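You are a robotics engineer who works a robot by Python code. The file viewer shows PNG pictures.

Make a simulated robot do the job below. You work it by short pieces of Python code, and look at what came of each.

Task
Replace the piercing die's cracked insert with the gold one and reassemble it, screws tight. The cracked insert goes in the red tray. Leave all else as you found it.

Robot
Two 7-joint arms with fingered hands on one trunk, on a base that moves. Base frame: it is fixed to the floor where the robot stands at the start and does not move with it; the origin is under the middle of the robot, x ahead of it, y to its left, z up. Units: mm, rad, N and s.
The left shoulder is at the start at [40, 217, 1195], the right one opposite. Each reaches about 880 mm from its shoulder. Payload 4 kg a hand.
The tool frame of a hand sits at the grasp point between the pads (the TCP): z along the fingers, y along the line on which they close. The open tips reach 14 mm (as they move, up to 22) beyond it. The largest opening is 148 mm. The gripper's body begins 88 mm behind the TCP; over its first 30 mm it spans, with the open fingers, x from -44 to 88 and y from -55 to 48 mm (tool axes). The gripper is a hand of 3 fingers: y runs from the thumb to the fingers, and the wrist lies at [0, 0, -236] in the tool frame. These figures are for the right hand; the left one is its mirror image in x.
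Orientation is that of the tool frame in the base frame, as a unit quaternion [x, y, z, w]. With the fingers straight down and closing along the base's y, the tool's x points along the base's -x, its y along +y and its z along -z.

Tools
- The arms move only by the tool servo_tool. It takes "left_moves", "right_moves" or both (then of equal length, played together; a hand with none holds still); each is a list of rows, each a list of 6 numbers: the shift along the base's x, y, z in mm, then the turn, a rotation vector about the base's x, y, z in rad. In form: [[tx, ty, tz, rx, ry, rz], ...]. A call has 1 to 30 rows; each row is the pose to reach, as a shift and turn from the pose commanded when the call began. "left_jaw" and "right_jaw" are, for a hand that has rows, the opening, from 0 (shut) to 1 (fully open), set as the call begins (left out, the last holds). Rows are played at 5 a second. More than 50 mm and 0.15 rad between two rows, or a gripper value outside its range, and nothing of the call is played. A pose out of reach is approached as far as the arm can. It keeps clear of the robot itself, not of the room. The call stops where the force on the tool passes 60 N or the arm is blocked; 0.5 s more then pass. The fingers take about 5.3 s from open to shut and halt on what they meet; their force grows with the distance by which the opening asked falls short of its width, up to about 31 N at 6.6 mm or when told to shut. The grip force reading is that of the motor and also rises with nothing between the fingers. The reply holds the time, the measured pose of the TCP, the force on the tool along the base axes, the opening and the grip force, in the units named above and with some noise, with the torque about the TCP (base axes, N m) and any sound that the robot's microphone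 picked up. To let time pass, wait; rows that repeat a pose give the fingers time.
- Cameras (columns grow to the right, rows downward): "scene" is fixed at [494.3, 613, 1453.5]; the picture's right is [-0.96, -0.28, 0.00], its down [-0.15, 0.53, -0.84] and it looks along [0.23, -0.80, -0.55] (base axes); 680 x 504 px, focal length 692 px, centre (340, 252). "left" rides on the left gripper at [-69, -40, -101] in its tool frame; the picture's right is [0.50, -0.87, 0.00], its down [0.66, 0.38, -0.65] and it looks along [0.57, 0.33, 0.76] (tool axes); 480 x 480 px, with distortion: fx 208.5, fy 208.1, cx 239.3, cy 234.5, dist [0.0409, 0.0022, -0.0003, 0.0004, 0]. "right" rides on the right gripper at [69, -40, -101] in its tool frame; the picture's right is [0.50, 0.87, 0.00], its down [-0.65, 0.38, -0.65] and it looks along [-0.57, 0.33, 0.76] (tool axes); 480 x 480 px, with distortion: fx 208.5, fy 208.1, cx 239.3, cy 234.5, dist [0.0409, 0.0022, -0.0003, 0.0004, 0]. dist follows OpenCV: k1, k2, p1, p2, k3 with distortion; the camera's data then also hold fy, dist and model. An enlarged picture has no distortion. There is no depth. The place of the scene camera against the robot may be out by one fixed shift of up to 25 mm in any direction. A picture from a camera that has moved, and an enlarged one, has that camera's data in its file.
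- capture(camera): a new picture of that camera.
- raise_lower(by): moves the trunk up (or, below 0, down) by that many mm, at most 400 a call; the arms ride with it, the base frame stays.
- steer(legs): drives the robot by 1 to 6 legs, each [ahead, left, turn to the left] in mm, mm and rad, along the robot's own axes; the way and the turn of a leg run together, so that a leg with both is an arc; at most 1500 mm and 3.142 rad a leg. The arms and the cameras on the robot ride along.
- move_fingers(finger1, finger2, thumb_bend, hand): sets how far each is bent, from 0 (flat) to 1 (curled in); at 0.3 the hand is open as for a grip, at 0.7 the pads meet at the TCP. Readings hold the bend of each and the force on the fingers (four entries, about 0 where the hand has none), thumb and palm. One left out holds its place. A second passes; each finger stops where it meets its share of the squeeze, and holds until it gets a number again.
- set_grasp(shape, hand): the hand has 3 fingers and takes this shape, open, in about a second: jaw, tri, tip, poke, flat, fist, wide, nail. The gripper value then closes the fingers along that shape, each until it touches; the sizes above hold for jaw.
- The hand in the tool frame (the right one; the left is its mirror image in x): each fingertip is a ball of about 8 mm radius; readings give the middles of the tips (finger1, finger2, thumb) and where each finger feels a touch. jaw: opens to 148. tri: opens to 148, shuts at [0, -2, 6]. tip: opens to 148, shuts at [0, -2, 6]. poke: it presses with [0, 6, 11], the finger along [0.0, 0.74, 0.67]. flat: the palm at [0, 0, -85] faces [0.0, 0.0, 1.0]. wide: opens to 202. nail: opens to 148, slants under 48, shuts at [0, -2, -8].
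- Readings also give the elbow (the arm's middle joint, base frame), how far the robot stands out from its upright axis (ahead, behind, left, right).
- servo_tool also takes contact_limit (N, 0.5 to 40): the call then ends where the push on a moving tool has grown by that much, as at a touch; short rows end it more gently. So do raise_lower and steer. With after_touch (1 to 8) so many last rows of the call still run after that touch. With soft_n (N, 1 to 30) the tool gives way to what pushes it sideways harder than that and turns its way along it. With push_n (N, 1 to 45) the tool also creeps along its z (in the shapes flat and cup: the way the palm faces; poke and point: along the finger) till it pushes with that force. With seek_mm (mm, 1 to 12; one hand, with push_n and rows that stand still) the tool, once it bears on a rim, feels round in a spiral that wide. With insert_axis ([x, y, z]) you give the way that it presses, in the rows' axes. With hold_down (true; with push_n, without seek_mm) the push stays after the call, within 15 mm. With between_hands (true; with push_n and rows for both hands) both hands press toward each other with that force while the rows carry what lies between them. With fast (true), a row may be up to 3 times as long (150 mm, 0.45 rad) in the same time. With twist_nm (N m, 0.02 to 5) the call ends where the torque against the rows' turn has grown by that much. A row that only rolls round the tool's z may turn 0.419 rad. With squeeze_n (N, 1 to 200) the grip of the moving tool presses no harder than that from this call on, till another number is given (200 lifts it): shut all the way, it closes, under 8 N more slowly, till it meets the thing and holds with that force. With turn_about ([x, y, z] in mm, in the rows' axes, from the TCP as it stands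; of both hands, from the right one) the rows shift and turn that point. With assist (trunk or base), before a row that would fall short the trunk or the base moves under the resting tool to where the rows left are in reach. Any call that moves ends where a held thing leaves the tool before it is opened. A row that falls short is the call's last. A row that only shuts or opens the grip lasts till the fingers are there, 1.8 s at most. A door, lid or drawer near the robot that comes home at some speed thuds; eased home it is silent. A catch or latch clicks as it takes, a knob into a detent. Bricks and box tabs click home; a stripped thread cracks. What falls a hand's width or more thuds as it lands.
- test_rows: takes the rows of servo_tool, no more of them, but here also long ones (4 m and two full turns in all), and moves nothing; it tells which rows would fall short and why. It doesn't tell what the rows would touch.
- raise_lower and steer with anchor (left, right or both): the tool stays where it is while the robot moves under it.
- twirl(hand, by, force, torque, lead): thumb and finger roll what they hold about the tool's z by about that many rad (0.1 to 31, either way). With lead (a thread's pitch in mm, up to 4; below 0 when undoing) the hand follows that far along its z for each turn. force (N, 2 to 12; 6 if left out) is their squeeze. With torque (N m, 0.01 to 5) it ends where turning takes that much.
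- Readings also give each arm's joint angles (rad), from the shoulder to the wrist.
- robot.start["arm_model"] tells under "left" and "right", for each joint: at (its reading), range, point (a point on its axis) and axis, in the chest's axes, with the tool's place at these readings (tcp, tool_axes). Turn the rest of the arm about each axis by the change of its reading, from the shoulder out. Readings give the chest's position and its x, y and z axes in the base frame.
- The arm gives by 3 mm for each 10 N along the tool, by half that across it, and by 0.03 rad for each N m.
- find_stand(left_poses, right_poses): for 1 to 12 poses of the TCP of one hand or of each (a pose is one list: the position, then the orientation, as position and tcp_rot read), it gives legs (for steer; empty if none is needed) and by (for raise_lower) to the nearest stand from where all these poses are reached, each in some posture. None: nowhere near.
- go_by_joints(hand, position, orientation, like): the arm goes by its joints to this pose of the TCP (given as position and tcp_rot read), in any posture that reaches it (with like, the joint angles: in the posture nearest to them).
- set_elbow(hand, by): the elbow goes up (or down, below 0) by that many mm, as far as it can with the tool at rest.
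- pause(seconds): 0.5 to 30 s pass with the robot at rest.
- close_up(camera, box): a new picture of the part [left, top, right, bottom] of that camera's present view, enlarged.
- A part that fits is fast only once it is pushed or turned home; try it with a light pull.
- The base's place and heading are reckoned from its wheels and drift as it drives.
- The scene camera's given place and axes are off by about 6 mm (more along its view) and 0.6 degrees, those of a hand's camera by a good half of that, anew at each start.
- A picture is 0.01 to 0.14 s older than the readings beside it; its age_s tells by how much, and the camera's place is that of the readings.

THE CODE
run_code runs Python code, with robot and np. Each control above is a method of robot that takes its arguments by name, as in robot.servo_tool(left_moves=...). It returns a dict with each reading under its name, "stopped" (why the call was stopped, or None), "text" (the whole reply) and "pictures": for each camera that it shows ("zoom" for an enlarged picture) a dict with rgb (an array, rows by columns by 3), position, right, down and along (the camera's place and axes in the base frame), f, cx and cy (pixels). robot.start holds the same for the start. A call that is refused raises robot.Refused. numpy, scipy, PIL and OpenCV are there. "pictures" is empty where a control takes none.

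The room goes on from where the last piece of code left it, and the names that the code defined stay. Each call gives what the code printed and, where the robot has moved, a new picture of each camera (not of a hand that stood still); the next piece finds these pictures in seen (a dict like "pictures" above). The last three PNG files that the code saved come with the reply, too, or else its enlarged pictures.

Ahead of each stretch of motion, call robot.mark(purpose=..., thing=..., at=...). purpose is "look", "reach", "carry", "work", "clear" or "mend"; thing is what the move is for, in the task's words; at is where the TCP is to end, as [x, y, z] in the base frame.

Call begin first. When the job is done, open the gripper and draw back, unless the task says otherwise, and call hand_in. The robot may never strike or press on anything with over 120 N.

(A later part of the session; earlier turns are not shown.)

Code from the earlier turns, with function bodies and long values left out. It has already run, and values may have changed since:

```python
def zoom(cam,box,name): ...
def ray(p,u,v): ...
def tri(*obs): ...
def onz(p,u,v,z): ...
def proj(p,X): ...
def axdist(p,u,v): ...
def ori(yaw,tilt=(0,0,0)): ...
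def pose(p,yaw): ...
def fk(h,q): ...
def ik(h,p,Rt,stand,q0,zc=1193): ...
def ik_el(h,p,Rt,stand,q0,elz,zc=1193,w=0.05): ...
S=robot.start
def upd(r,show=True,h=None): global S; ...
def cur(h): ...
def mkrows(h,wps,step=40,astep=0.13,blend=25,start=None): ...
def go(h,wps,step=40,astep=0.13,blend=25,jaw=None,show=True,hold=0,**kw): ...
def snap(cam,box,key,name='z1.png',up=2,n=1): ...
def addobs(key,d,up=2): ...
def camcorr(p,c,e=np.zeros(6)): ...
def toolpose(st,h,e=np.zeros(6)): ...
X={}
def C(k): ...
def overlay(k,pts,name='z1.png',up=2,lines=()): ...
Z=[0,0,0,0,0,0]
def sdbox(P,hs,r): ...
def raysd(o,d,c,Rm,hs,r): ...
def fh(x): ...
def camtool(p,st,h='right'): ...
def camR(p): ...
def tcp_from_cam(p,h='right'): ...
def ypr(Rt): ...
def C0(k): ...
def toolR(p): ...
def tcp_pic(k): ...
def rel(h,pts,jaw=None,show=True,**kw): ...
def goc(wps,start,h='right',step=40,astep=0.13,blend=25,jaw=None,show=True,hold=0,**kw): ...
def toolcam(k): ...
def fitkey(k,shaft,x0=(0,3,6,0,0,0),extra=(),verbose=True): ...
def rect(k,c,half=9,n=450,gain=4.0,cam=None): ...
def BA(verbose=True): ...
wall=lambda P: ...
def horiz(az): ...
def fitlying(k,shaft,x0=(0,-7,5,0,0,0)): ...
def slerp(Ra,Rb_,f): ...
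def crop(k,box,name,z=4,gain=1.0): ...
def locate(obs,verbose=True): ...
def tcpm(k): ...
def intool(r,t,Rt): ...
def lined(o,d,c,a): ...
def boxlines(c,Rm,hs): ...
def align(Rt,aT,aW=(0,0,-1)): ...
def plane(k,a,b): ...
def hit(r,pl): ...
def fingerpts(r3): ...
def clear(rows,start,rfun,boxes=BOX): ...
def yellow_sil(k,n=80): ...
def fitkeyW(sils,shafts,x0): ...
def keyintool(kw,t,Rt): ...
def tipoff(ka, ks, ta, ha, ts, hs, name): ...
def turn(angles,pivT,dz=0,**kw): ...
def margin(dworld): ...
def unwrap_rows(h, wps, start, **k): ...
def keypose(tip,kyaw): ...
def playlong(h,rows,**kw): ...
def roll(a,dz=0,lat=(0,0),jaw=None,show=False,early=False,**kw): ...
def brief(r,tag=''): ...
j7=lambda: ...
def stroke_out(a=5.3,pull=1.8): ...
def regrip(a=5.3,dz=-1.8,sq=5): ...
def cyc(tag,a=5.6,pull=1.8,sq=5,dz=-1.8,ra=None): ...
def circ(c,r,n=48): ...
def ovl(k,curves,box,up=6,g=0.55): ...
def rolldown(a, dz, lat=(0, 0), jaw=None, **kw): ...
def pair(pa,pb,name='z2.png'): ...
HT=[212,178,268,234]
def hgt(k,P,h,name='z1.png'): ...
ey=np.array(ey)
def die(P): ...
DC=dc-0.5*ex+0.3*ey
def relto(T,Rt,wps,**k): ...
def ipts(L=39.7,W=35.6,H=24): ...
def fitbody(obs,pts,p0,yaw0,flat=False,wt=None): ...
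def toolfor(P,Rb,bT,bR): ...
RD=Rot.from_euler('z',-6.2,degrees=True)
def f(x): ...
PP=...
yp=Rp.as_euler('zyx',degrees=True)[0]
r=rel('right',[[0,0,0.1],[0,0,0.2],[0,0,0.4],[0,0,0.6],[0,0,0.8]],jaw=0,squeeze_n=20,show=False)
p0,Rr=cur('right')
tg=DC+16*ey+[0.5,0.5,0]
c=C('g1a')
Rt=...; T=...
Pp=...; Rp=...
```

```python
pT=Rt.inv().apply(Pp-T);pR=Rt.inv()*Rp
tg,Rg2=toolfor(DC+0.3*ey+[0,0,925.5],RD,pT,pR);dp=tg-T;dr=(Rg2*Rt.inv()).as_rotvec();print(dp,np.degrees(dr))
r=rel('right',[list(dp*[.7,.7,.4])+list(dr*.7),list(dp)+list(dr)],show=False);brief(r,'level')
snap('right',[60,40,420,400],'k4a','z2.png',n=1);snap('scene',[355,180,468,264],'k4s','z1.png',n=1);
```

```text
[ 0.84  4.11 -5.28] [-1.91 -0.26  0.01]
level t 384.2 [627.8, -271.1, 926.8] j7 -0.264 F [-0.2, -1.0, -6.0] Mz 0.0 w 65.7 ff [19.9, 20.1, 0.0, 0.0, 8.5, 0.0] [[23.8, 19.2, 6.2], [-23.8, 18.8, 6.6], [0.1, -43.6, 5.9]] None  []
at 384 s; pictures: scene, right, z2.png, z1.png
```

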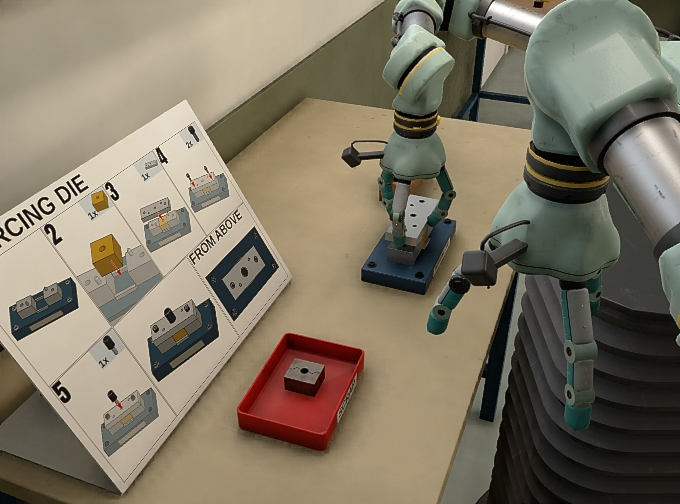

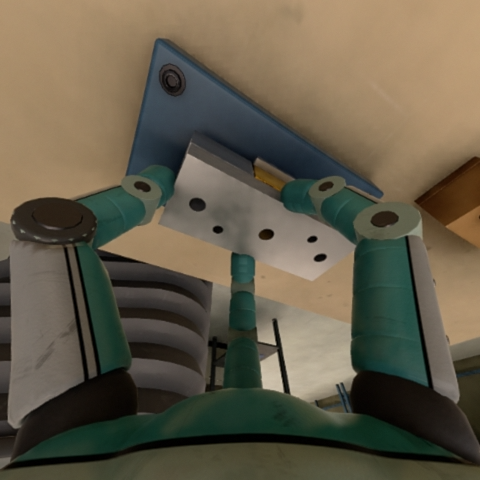

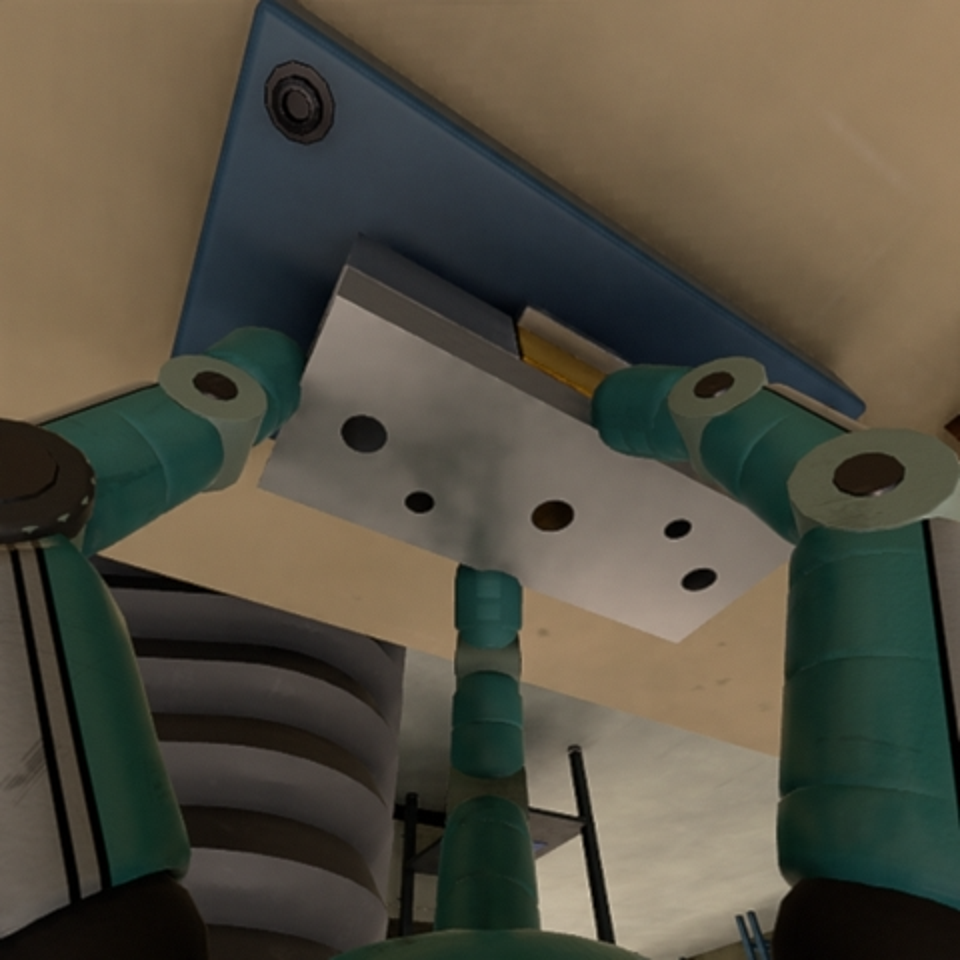

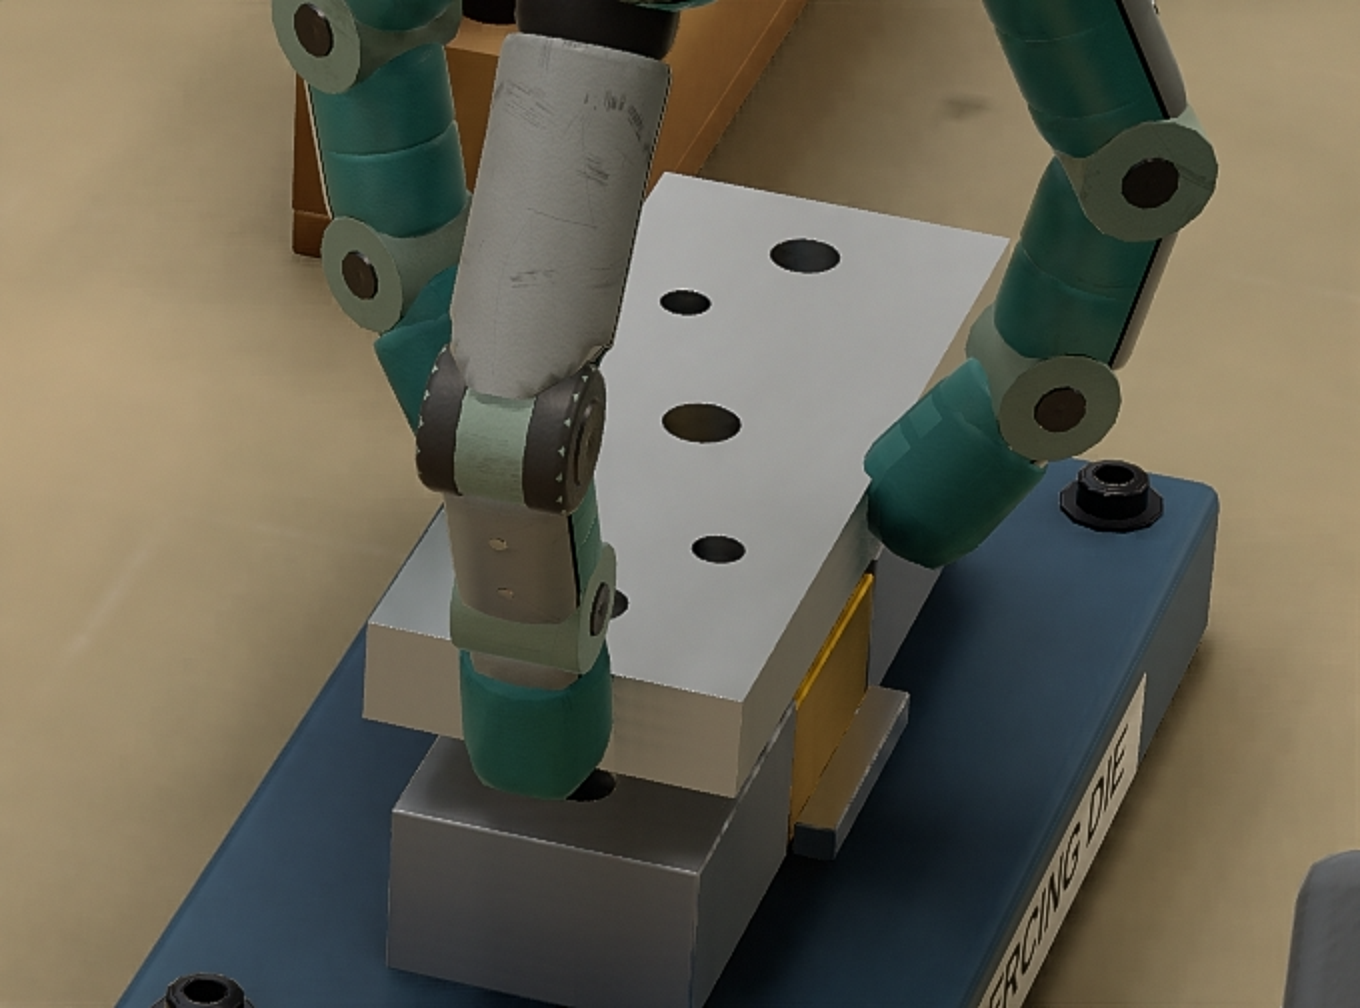

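```python
T,Rt=locate({'k4a':{'bolt_nl':(296,103),'bn_nl_b':(360,234),'lipo_n':(529,306)}})
Pp,Rp=fitbody({'k4a':{'p_nl':(337,294),'b_nl':(349,266),'p_nr':(257,486),'p_fr':(680,643),'ph':(553,515.5),'dA':(419.5,502),'dB':(678,528.5),'hA':(364,434),'hB':(699.5,579.5)},'k4s':{'p_nl':(367,622),'p_nr':(742,701),'b_nl':(363,718),'b_nr':(738,798),'p_fl':(665,172),'p_fr':(1010,238),'ph':(701.5,423),'dA':(718.5,549),'dB':(685.5,302),'hB':(805,256)}},PP,DC+[0,0,925],-6)
o=np.mean([Pp+Rp.apply(np.array(PP[n])+[0,0,-14])-X[m] for n,m in (('dA','tdA'),('dB','tdB'))],0);print(o)
assert np.linalg.norm(o[:2])<2
dz=913.6-Pp[2]
r=rel('right',[[-o[0],-o[1],z] for z in (-2,-5,-8,dz,dz-2,dz-4,dz-6)],contact_limit=11);
snap('right',[60,40,420,400],'k5a','z2.png',n=1);snap('scene',[355,180,468,264],'k5s','z1.png',n=1);
```

```text
loc e [-0.59  2.55 -1.5   0.01  0.01 -0.04] max res 1.5
body [ 624.59 -292.05  925.51] tilt xy [ 0.03 -0.26] yaw -6.32 res 2.7
[ 0.15 -0.38  3.03]
t 386.3 stopped: stopped in row 7 (right hand): the force on the tool changed by as much as was asked; the commanded pose now lies on the row's line, as far along as the tool got
  right [628.6, -271.9, 914.9] ypr [174.04  -0.24  -1.96] F [0.1, 0.7, -2.4] M [0.17, 0.04, 0.02] w 65.8 gf 19.6
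    tips [[29.6, 19.0, 6.0], [-28.6, 20.2, 6.5], [0.0, -48.7, 5.9]] bend [0.56, 0.56, 0.48] ff [20.6, 21.2, 0.0, 0.0, 8.2, 0.0] q [1.778, 0.707, -1.742, 2.229, -2.023, 1.785, -0.248]
    {'right_touch': [[24.4, 19.7, 6.0], [-24.3, 20.3, 6.7], [-0.7, -42.0, 6.2]], "right joints allow a turn about the tool's z of": [3.84, -2.793], 'stopped in row 7 (right hand)': "the force on the tool changed by as much as was asked; the commanded pose now lies on the row's line, as far along as the tool got"}
at 386 s; pictures: scene, right, z2.png, z1.png
```

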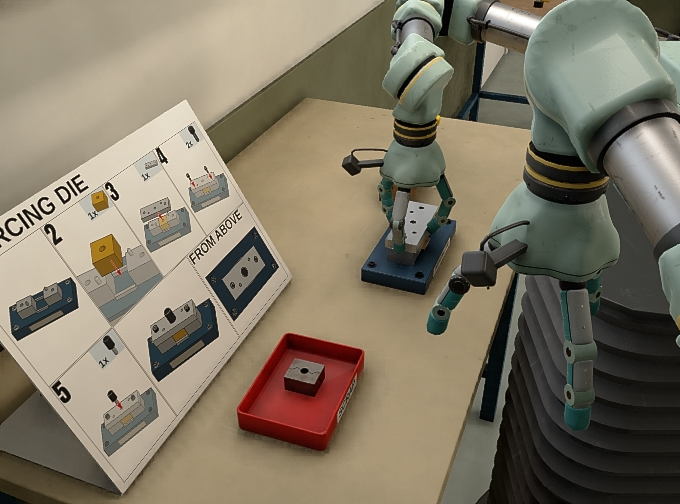

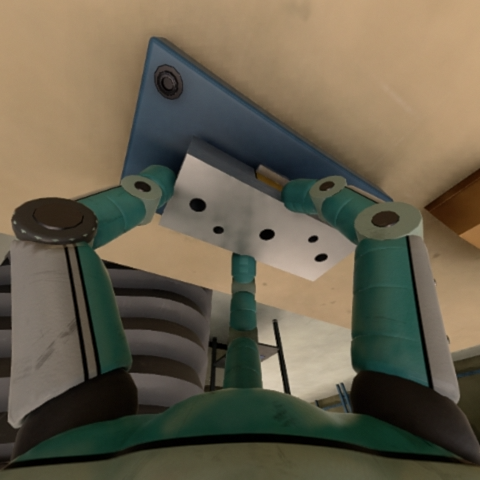

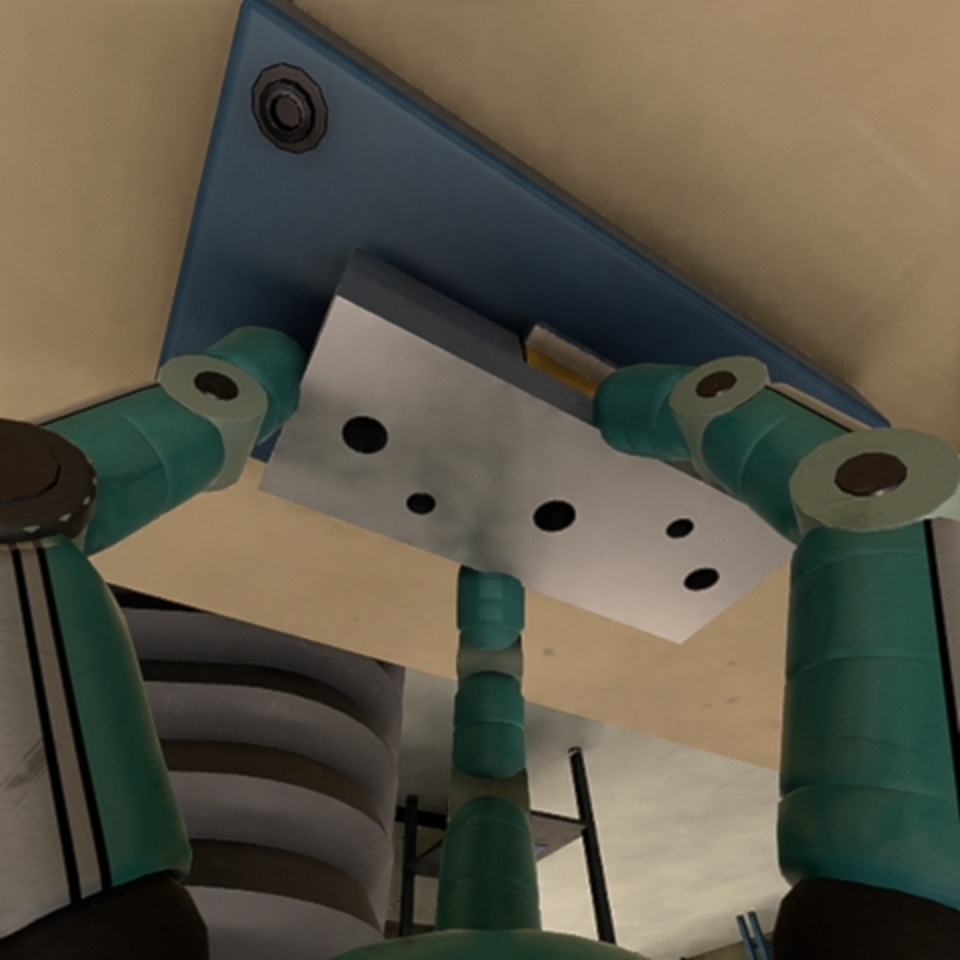

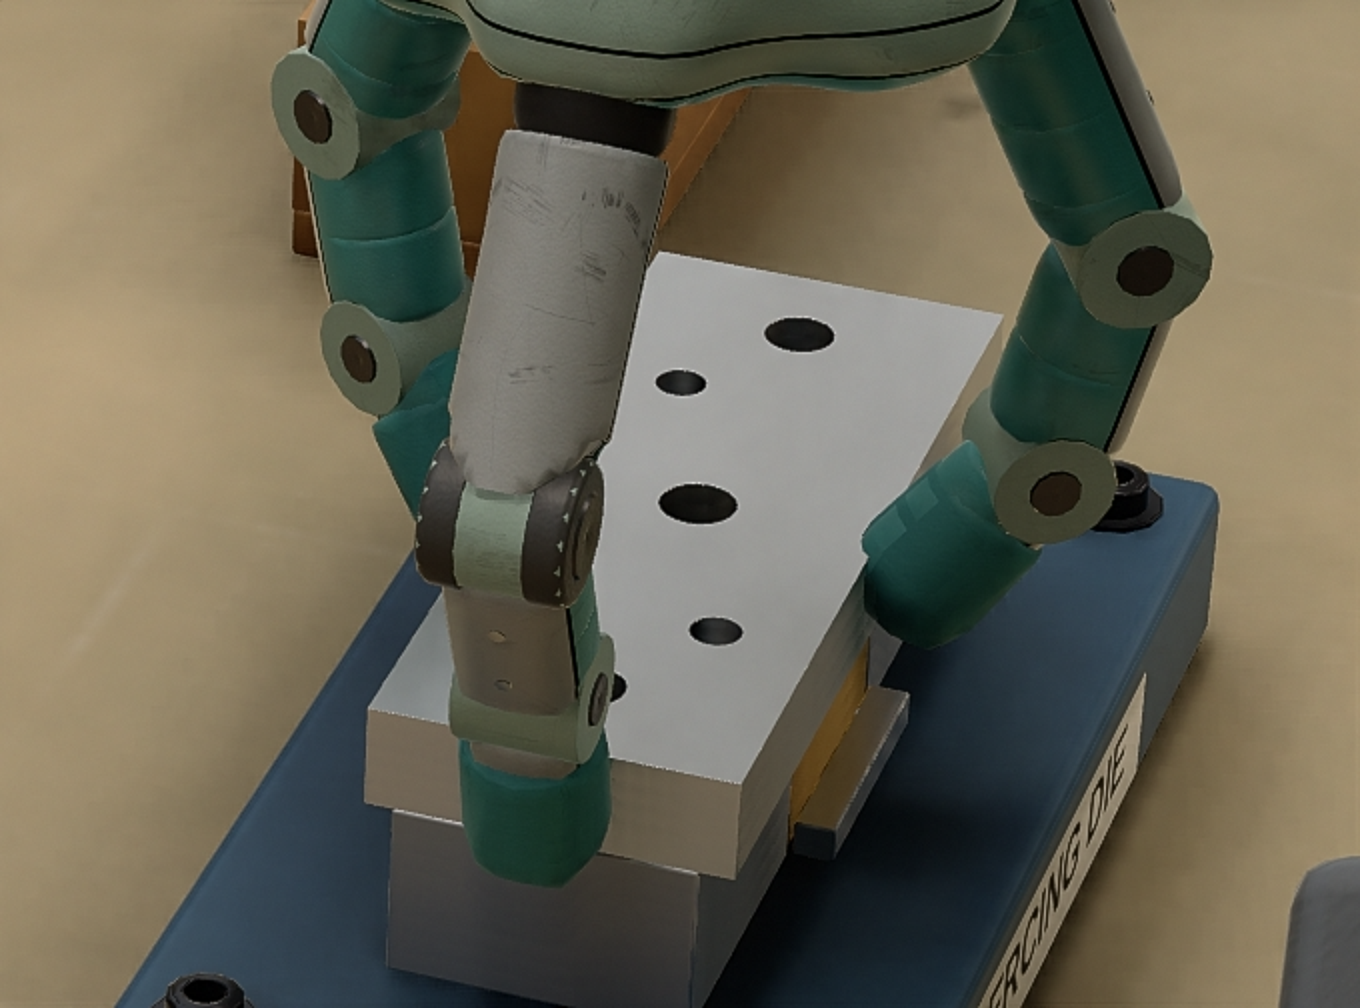

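```python
robot.mark(purpose='clear',thing='stripper plate',at=[628,-272,940])
r=rel('right',[[0,0,-0.3]],jaw=0.70,squeeze_n=8,show=False);brief(r,'open');print(r['right_fingertips'])
r=rel('right',[[0,0,6],[0,0,17],[1,-3,27]],show=False);brief(r,'up')
robot.mark(purpose='reach',thing='second screw in the wooden block',at=[687,-464,905])
p0,Rr=cur('right')
go('right',[(p0+[5,-15,10],None),([686,-463.5,945],ori(157)),([686,-463.5,918],ori(157))],step=18,blend=20,jaw=0.135)
snap('right',[160,110,320,270],'l1a','z2.png',n=2);snap('scene',[372,148,432,193],'l1s','z1.png',n=2);snap('scene',[365,195,465,270],'l1d','z3.png',n=3);
```

```text
open t 388.2 [627.5, -272.1, 913.9] j7 -0.248 F [0.7, 0.4, 0.6] Mz -0.02 w 104.2 ff [0.0, 0.1, 0.1, 0.0, 0.0, 0.1] None None  []
[[51.0, 29.7, 6.3], [-52.3, 30.0, 6.0], [-0.2, -59.8, 5.8]]
up t 389.3 [629.4, -275.2, 940.1] j7 -0.29 F [-0.2, -0.1, -0.9] Mz 0.07 w 104.2 ff [0.0, 0.1, 0.1, 0.1, 0.0, 0.0] None None  []
t 392.4 stopped: None
  right [687.2, -463.8, 917.6] ypr [157.04  -0.14   0.09] F [-1.2, -0.2, -0.2] M [0.02, -0.04, 0.01] w 20.5 gf 0.1
    tips [[15.2, 8.4, 6.4], [-16.0, 8.9, 5.4], [0.1, -18.1, 6.2]] bend [0.65, 0.65, 0.64] ff [0.1, 0.1, 0.0, 0.0, 0.1, 0.0] q [1.881, 1.251, -1.848, 2.115, -2.073, 1.857, -0.639]
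    {"right joints allow a turn about the tool's z of": [3.665, -2.443]}
at 392 s; pictures: scene, right, z2.png, z1.png, z3.png
```

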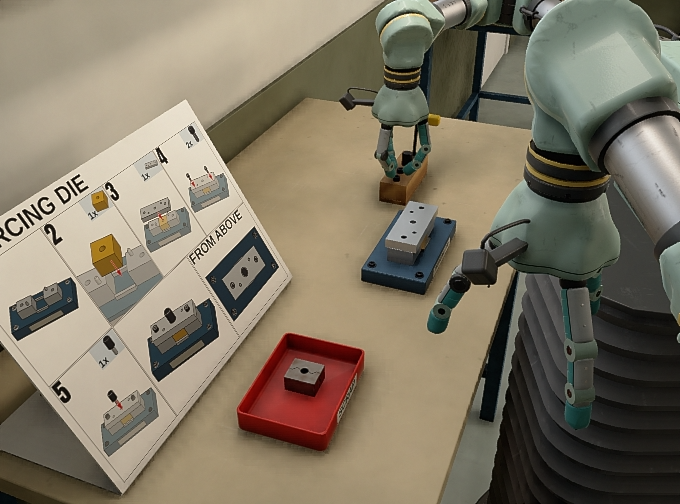

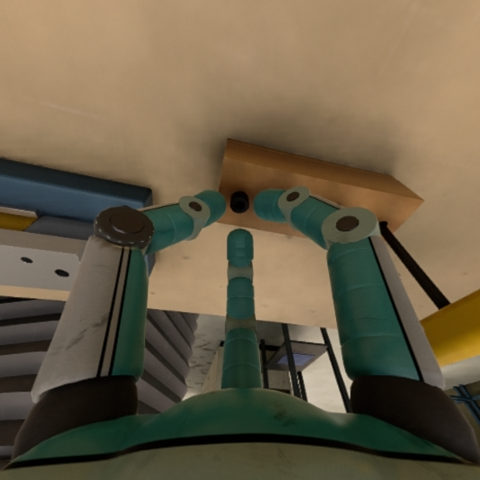

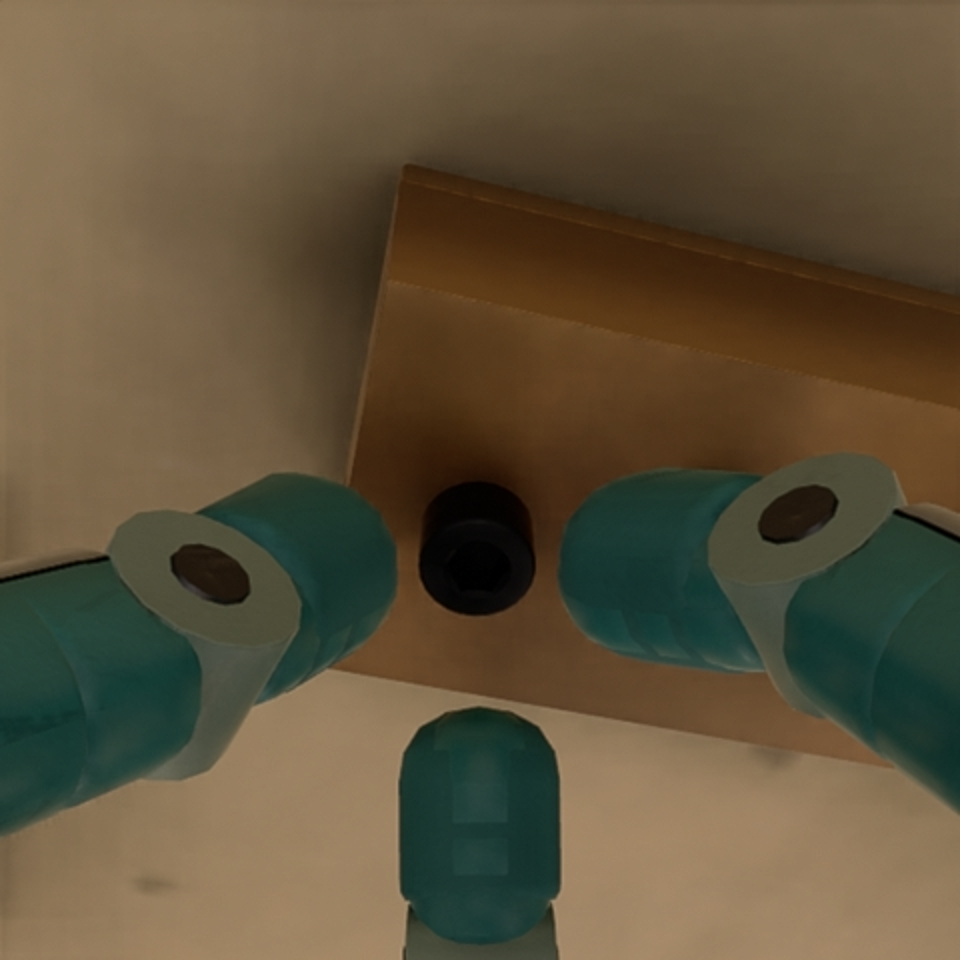

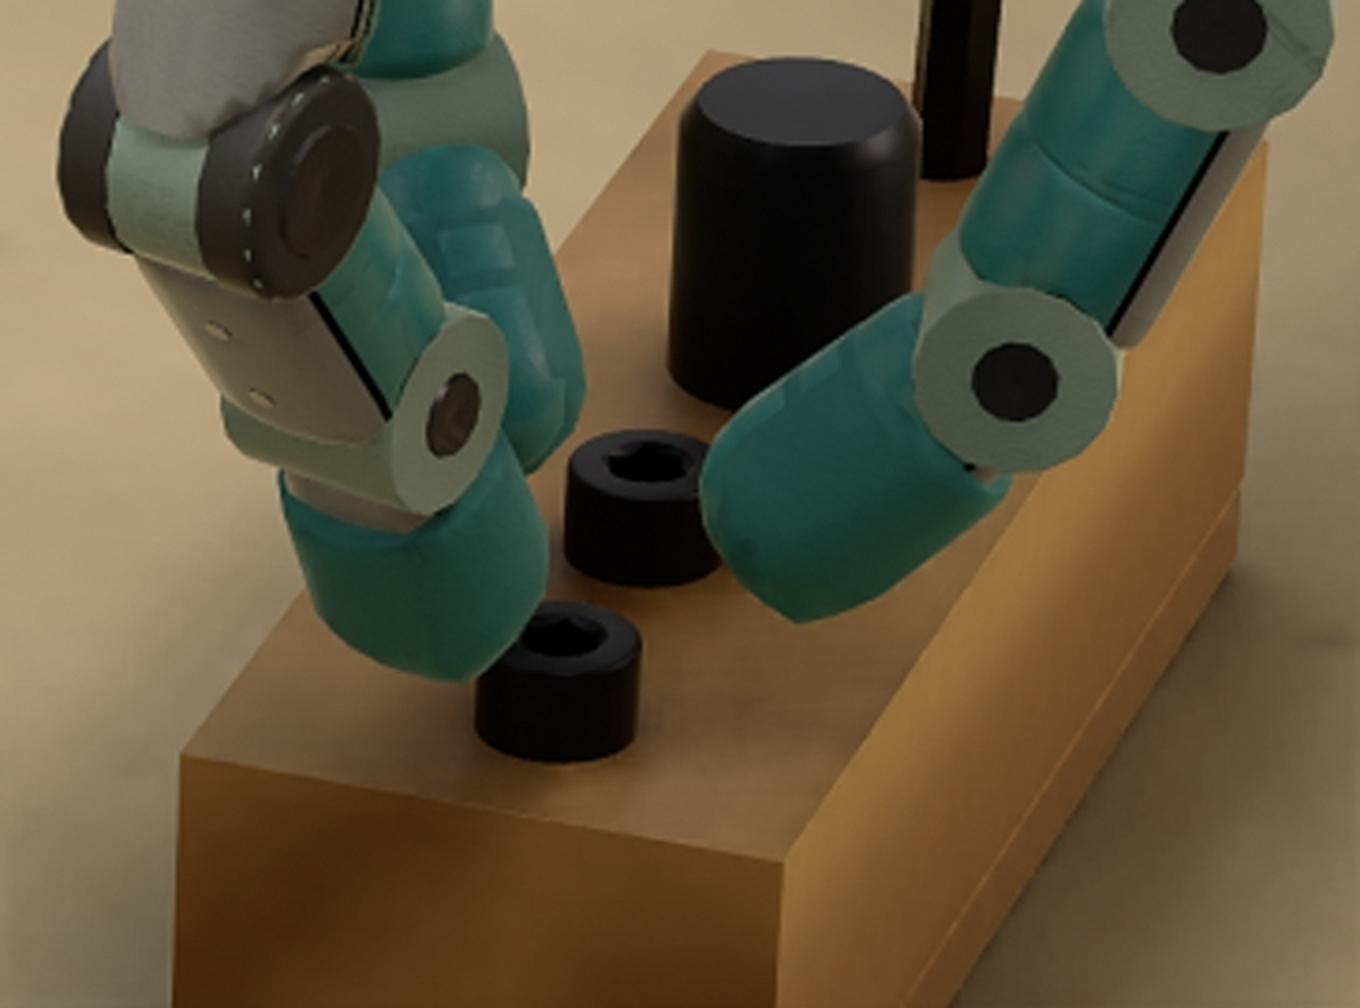

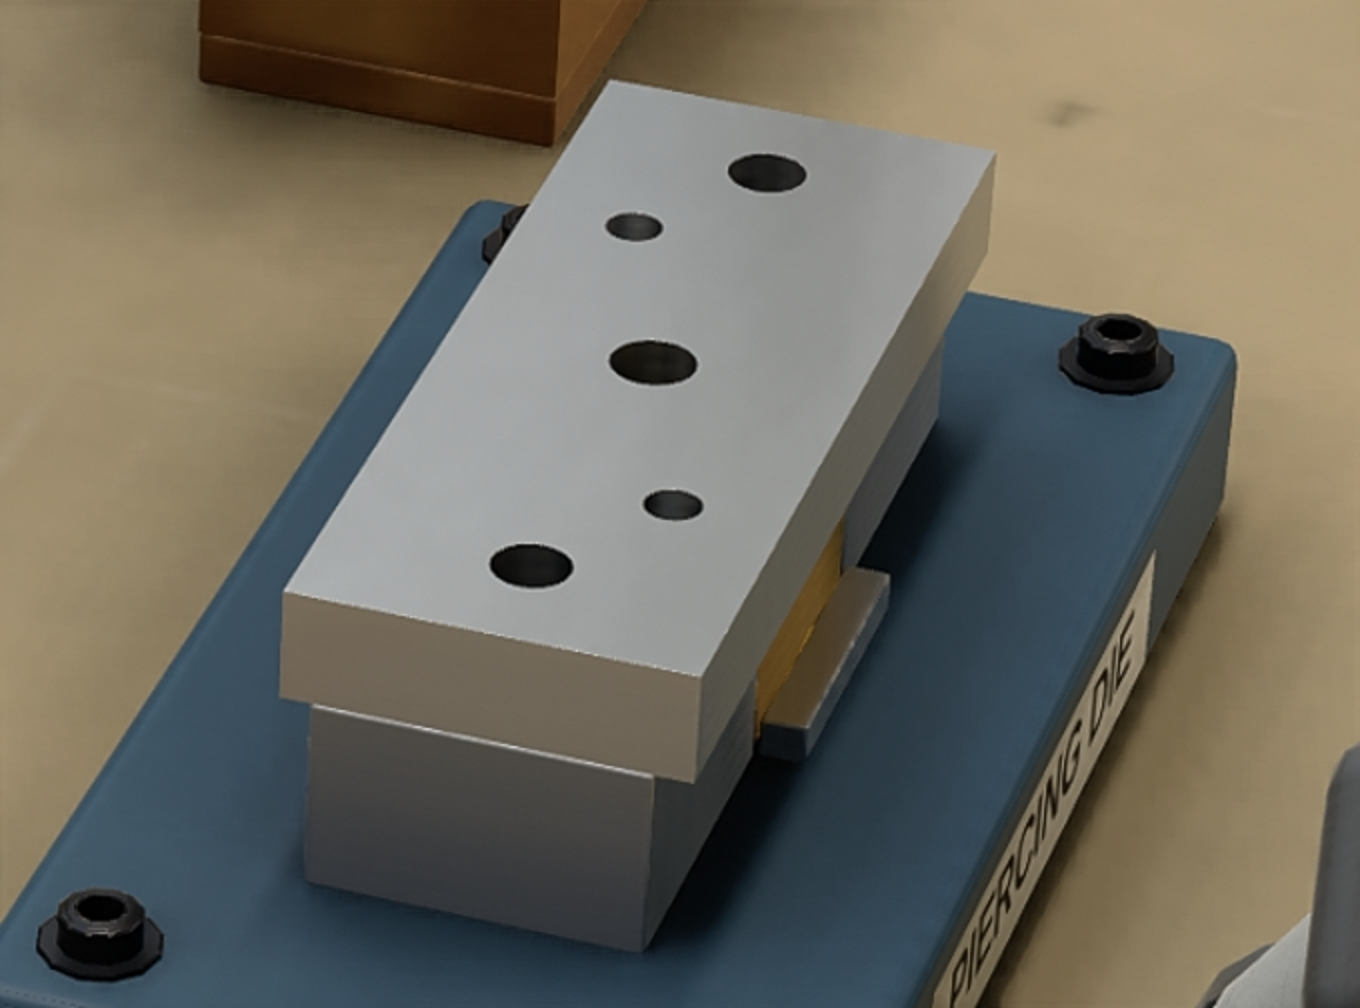

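```python
c=C('l1d')
for n,uv in (('hA',(531,566)),('hB',(767,173.5)),('ph',(653,362.5)),('dA',(673,505)),('dB',(634,227)),('p_nl',(283,591)),('p_nr',(701,677)),('p_fl',(610,80)),('p_fr',(997,152))):
    P=onz(c,uv[0]/2,uv[1]/2,913.66);print(n,P,(P-X[n]).round(2));X[n+'0']=X[n];X[n]=P
Ph=onz(C('l1s'),559/2,634/2,898.1);print(Ph)
X['tmp']=Ph;T,Rt=locate({'l1a':{'tmp':(477,565),'k_nl':(389,281)}});print(T,Ph-T)
d=Ph-T
r=rel('right',[[d[0],d[1],z] for z in (-4,-9,-12,-13.5,-15,-16.5)],contact_limit=5,show=False);brief(r,'down')
r=rel('right',[Z],jaw=0,squeeze_n=8,show=False);brief(r,'grip');print(r['right_fingertips'])
pa=snap('right',HT,'l2a',None,n=2);snap('scene',[372,148,432,193],'l2s','z3.png',n=2)
robot.mark(purpose='carry',thing='second screw: into the plate',at=[630.5,-244.5,929])
r=rel('right',[[0,0,2],[0,0,6],[0,0,10]],show=False);brief(r,'lift');print(r['right_fingertips'])
pb=snap('right',HT,'l3a',None,n=2);pair(pa,pb);snap('scene',[372,148,432,193],'l3s','z1.png',n=2);
```

```text
hA [ 629.37 -244.66  913.66] [-0.59  0.26 -0.04]
hB [ 619.23 -338.62  913.66] [-0.55 -0.1  -0.04]
ph [ 624.33 -291.77  913.66] [-0.72 -0.03  0.  ]
dA [ 616.43 -261.6   913.66] [-0.62 -0.28 -0.01]
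dB [ 632.2  -321.88  913.66] [-0.67 -0.06 -0.02]
p_nl [ 654.95 -232.22  913.66] [-0.58 -0.12  0.11]
p_nr [ 606.99 -227.19  913.66] [-0.48 -0.29 -0.06]
p_fl [ 641.58 -356.12  913.66] [-0.48  0.08  0.04]
p_fr [ 593.53 -351.06  913.66] [-0.74 -0.07 -0.08]
[ 685.54 -466.1   898.1 ]
loc e [ 0.35 -0.89  1.31  0.07 -0.01  0.24] max res 4.7
[ 684.92 -466.1   918.52] [  0.62   0.01 -20.42]
down t 394.2 [686.8, -463.5, 904.6] j7 -0.62 F [-0.5, -0.6, 0.6] Mz 0.03 w 20.8 ff [0.7, 0.7, 0.0, 0.0, 0.0, 0.1] [[12.6, 9.9, 14.9], [-12.8, 10.6, 15.1], None] stopped in row 6 (right hand): the force on the tool changed by as much as was asked; the commanded pose now lies on the row's line, as far along as the tool got  []
grip t 395.9 [686.5, -463.6, 907.1] j7 -0.621 F [-0.5, -1.3, 7.6] Mz 0.02 w 9.5 ff [5.6, 6.2, 0.0, 0.1, 4.5, 0.1] [[4.4, 1.4, 8.0], [-3.5, 2.7, 7.9], [0.1, -4.9, 6.6]] None  []
[[6.3, 3.9, 3.9], [-6.7, 4.5, 3.9], [0.0, -9.6, 2.9]]
lift t 397.0 [685.8, -463.5, 914.9] j7 -0.632 F [-0.4, 1.0, 0.4] Mz -0.04 w 0.0 ff [0.0, 0.0, 0.1, 0.0, 0.0, 0.1] None stopped in row 3 (right hand): the held thing left the tool; the commanded pose is now the measured one  []
[[7.0, 4.3, 7.9], [-7.3, 4.0, 6.2], [-0.1, -9.5, 7.0]]
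at 397 s; pictures: scene, right, z3.png, z2.png, z1.png
```

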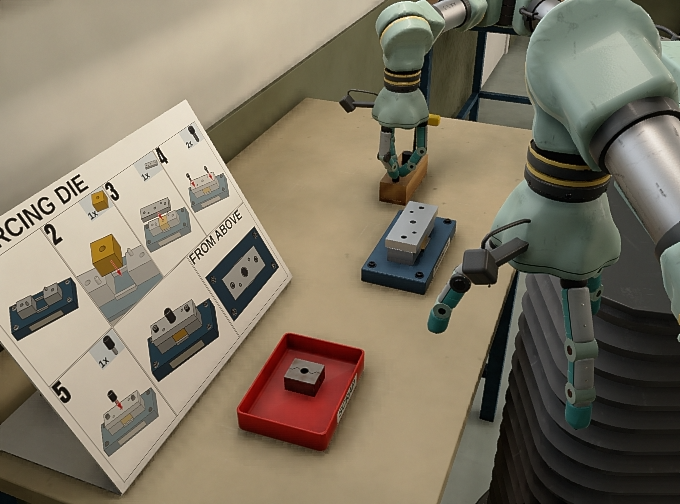

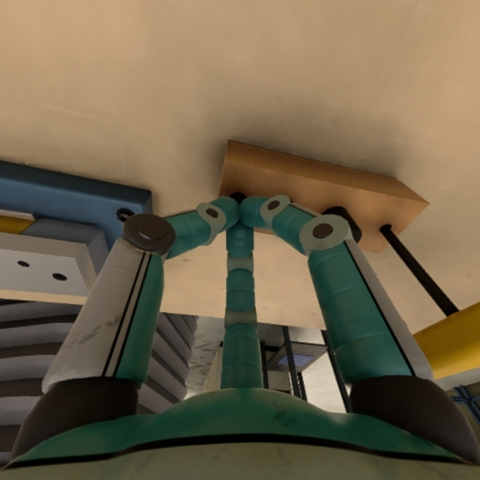

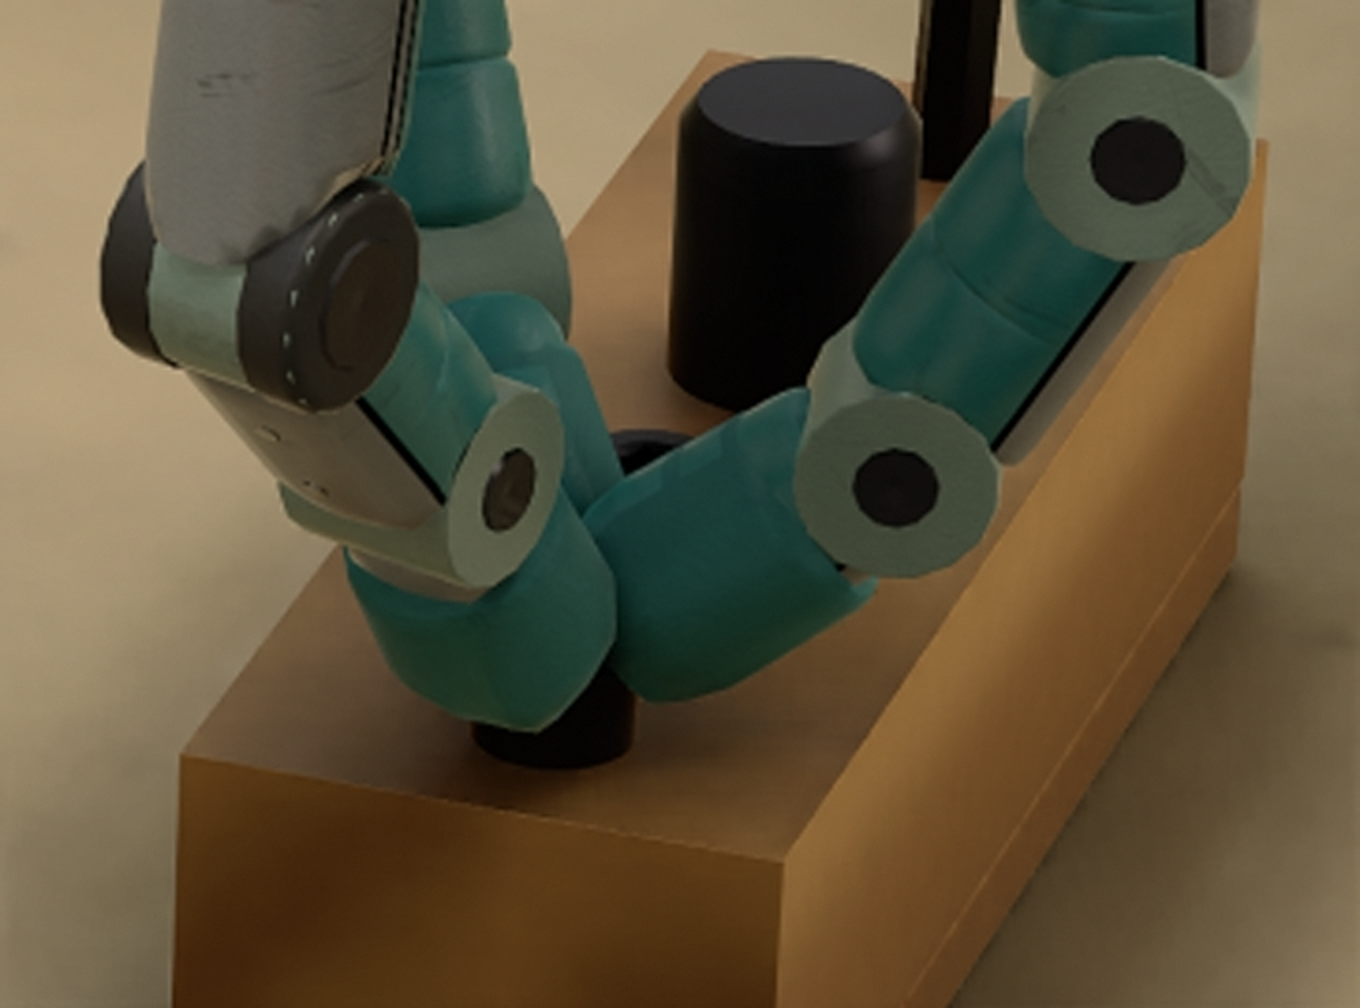

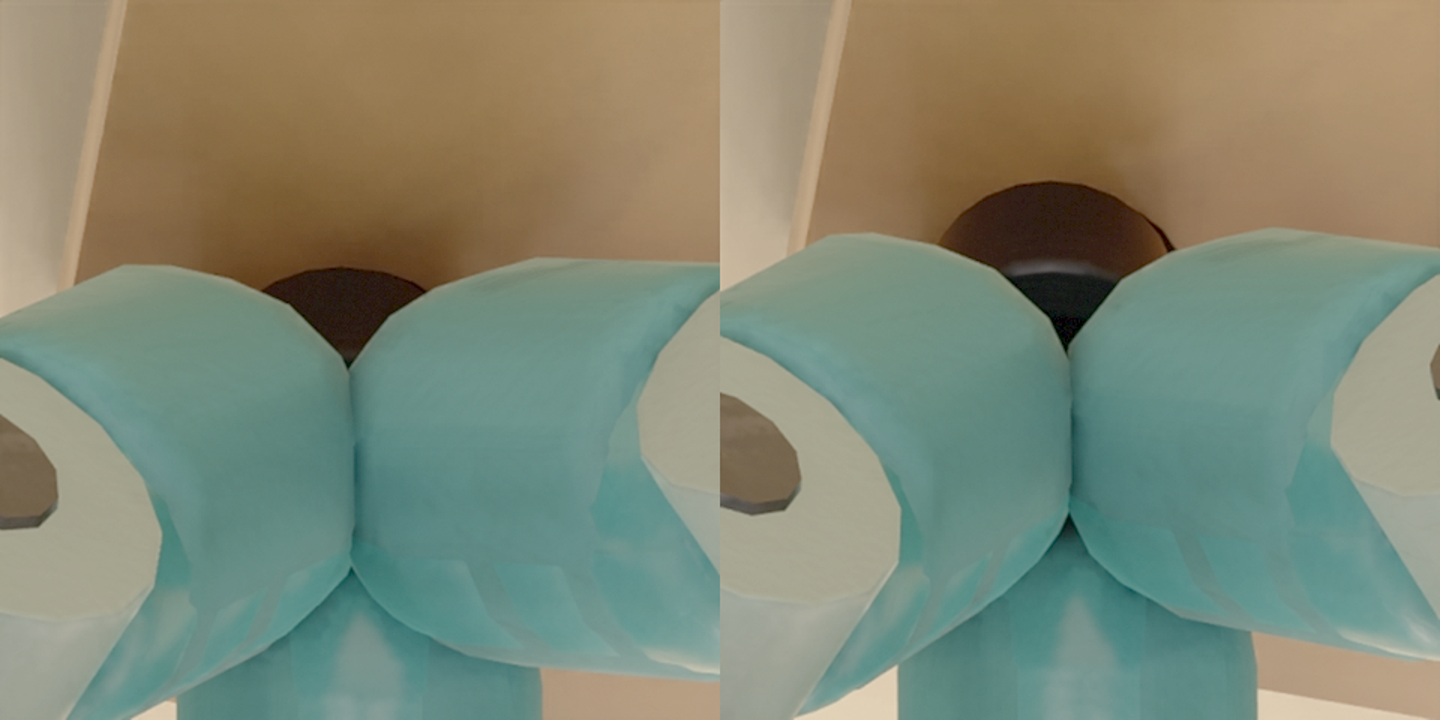

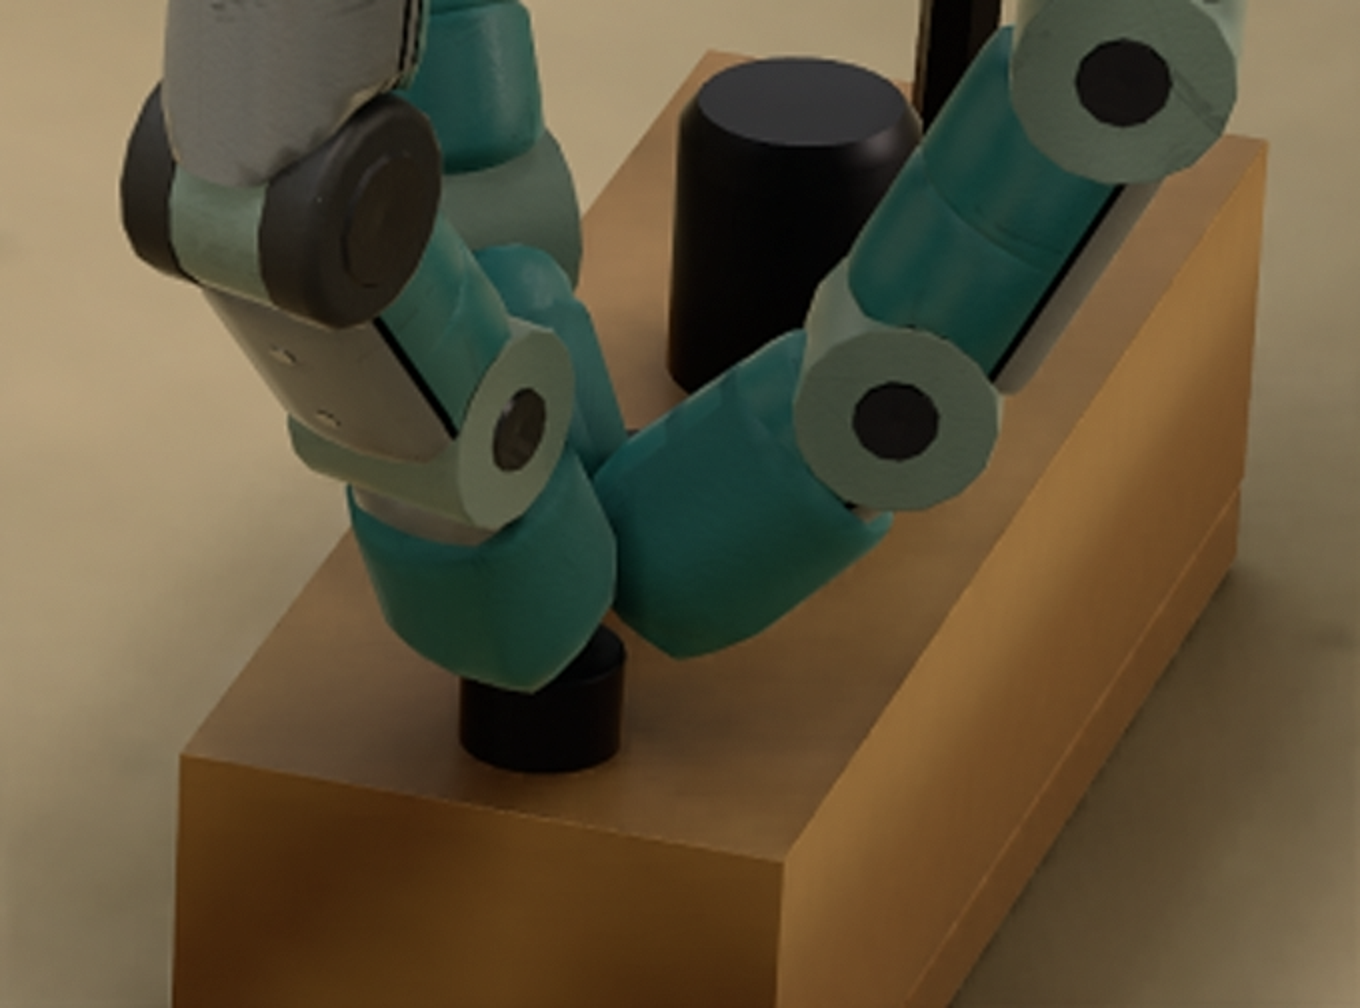

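```python
robot.mark(purpose='mend',thing='second screw: grip again with the nail pinch',at=[687,-463,888])
r=rel('right',[[0.3,0.8,4],[0.6,1.5,7]],squeeze_n=5,show=False);brief(r,'up')
upd(robot.set_grasp(shape='nail',hand='right'),show=False)
r=rel('right',[Z,Z],jaw=0.15,show=False);brief(r,'narrow');print(r['right_fingertips'])
r=rel('right',[[0,0,-8],[0,0,-17],[0,0,-21]],show=False);brief(r,'hover');print(r['right_fingertips'])
snap('right',[160,130,320,290],'l4a','z2.png',n=2);snap('scene',[372,148,432,193],'l4s','z1.png',n=2);
```

```text
up t 397.9 [685.6, -462.1, 921.1] j7 -0.637 F [0.1, 0.0, -0.2] Mz -0.01 w 0.0 ff [0.0, 0.0, 0.0, 0.0, 0.1, 0.0] None None  []
narrow t 402.0 [685.6, -462.1, 920.9] j7 -0.637 F [0.8, -0.7, -0.8] Mz -0.03 w 22.2 ff [0.0, 0.0, 0.1, 0.0, 0.0, 0.0] None None  []
[[17.4, 8.9, -8.0], [-16.3, 9.0, -7.7], [-0.4, -19.6, -8.3]]
hover t 403.5 [686.4, -461.5, 899.4] j7 -0.609 F [0.1, 0.6, -0.4] Mz 0.0 w 22.3 ff [0.1, 0.0, 0.0, 0.0, 0.0, 0.0] None None  []
[[17.2, 10.5, -7.8], [-17.8, 9.4, -8.0], [-0.5, -19.2, -7.8]]
at 404 s; pictures: scene, right, z2.png, z1.png
```

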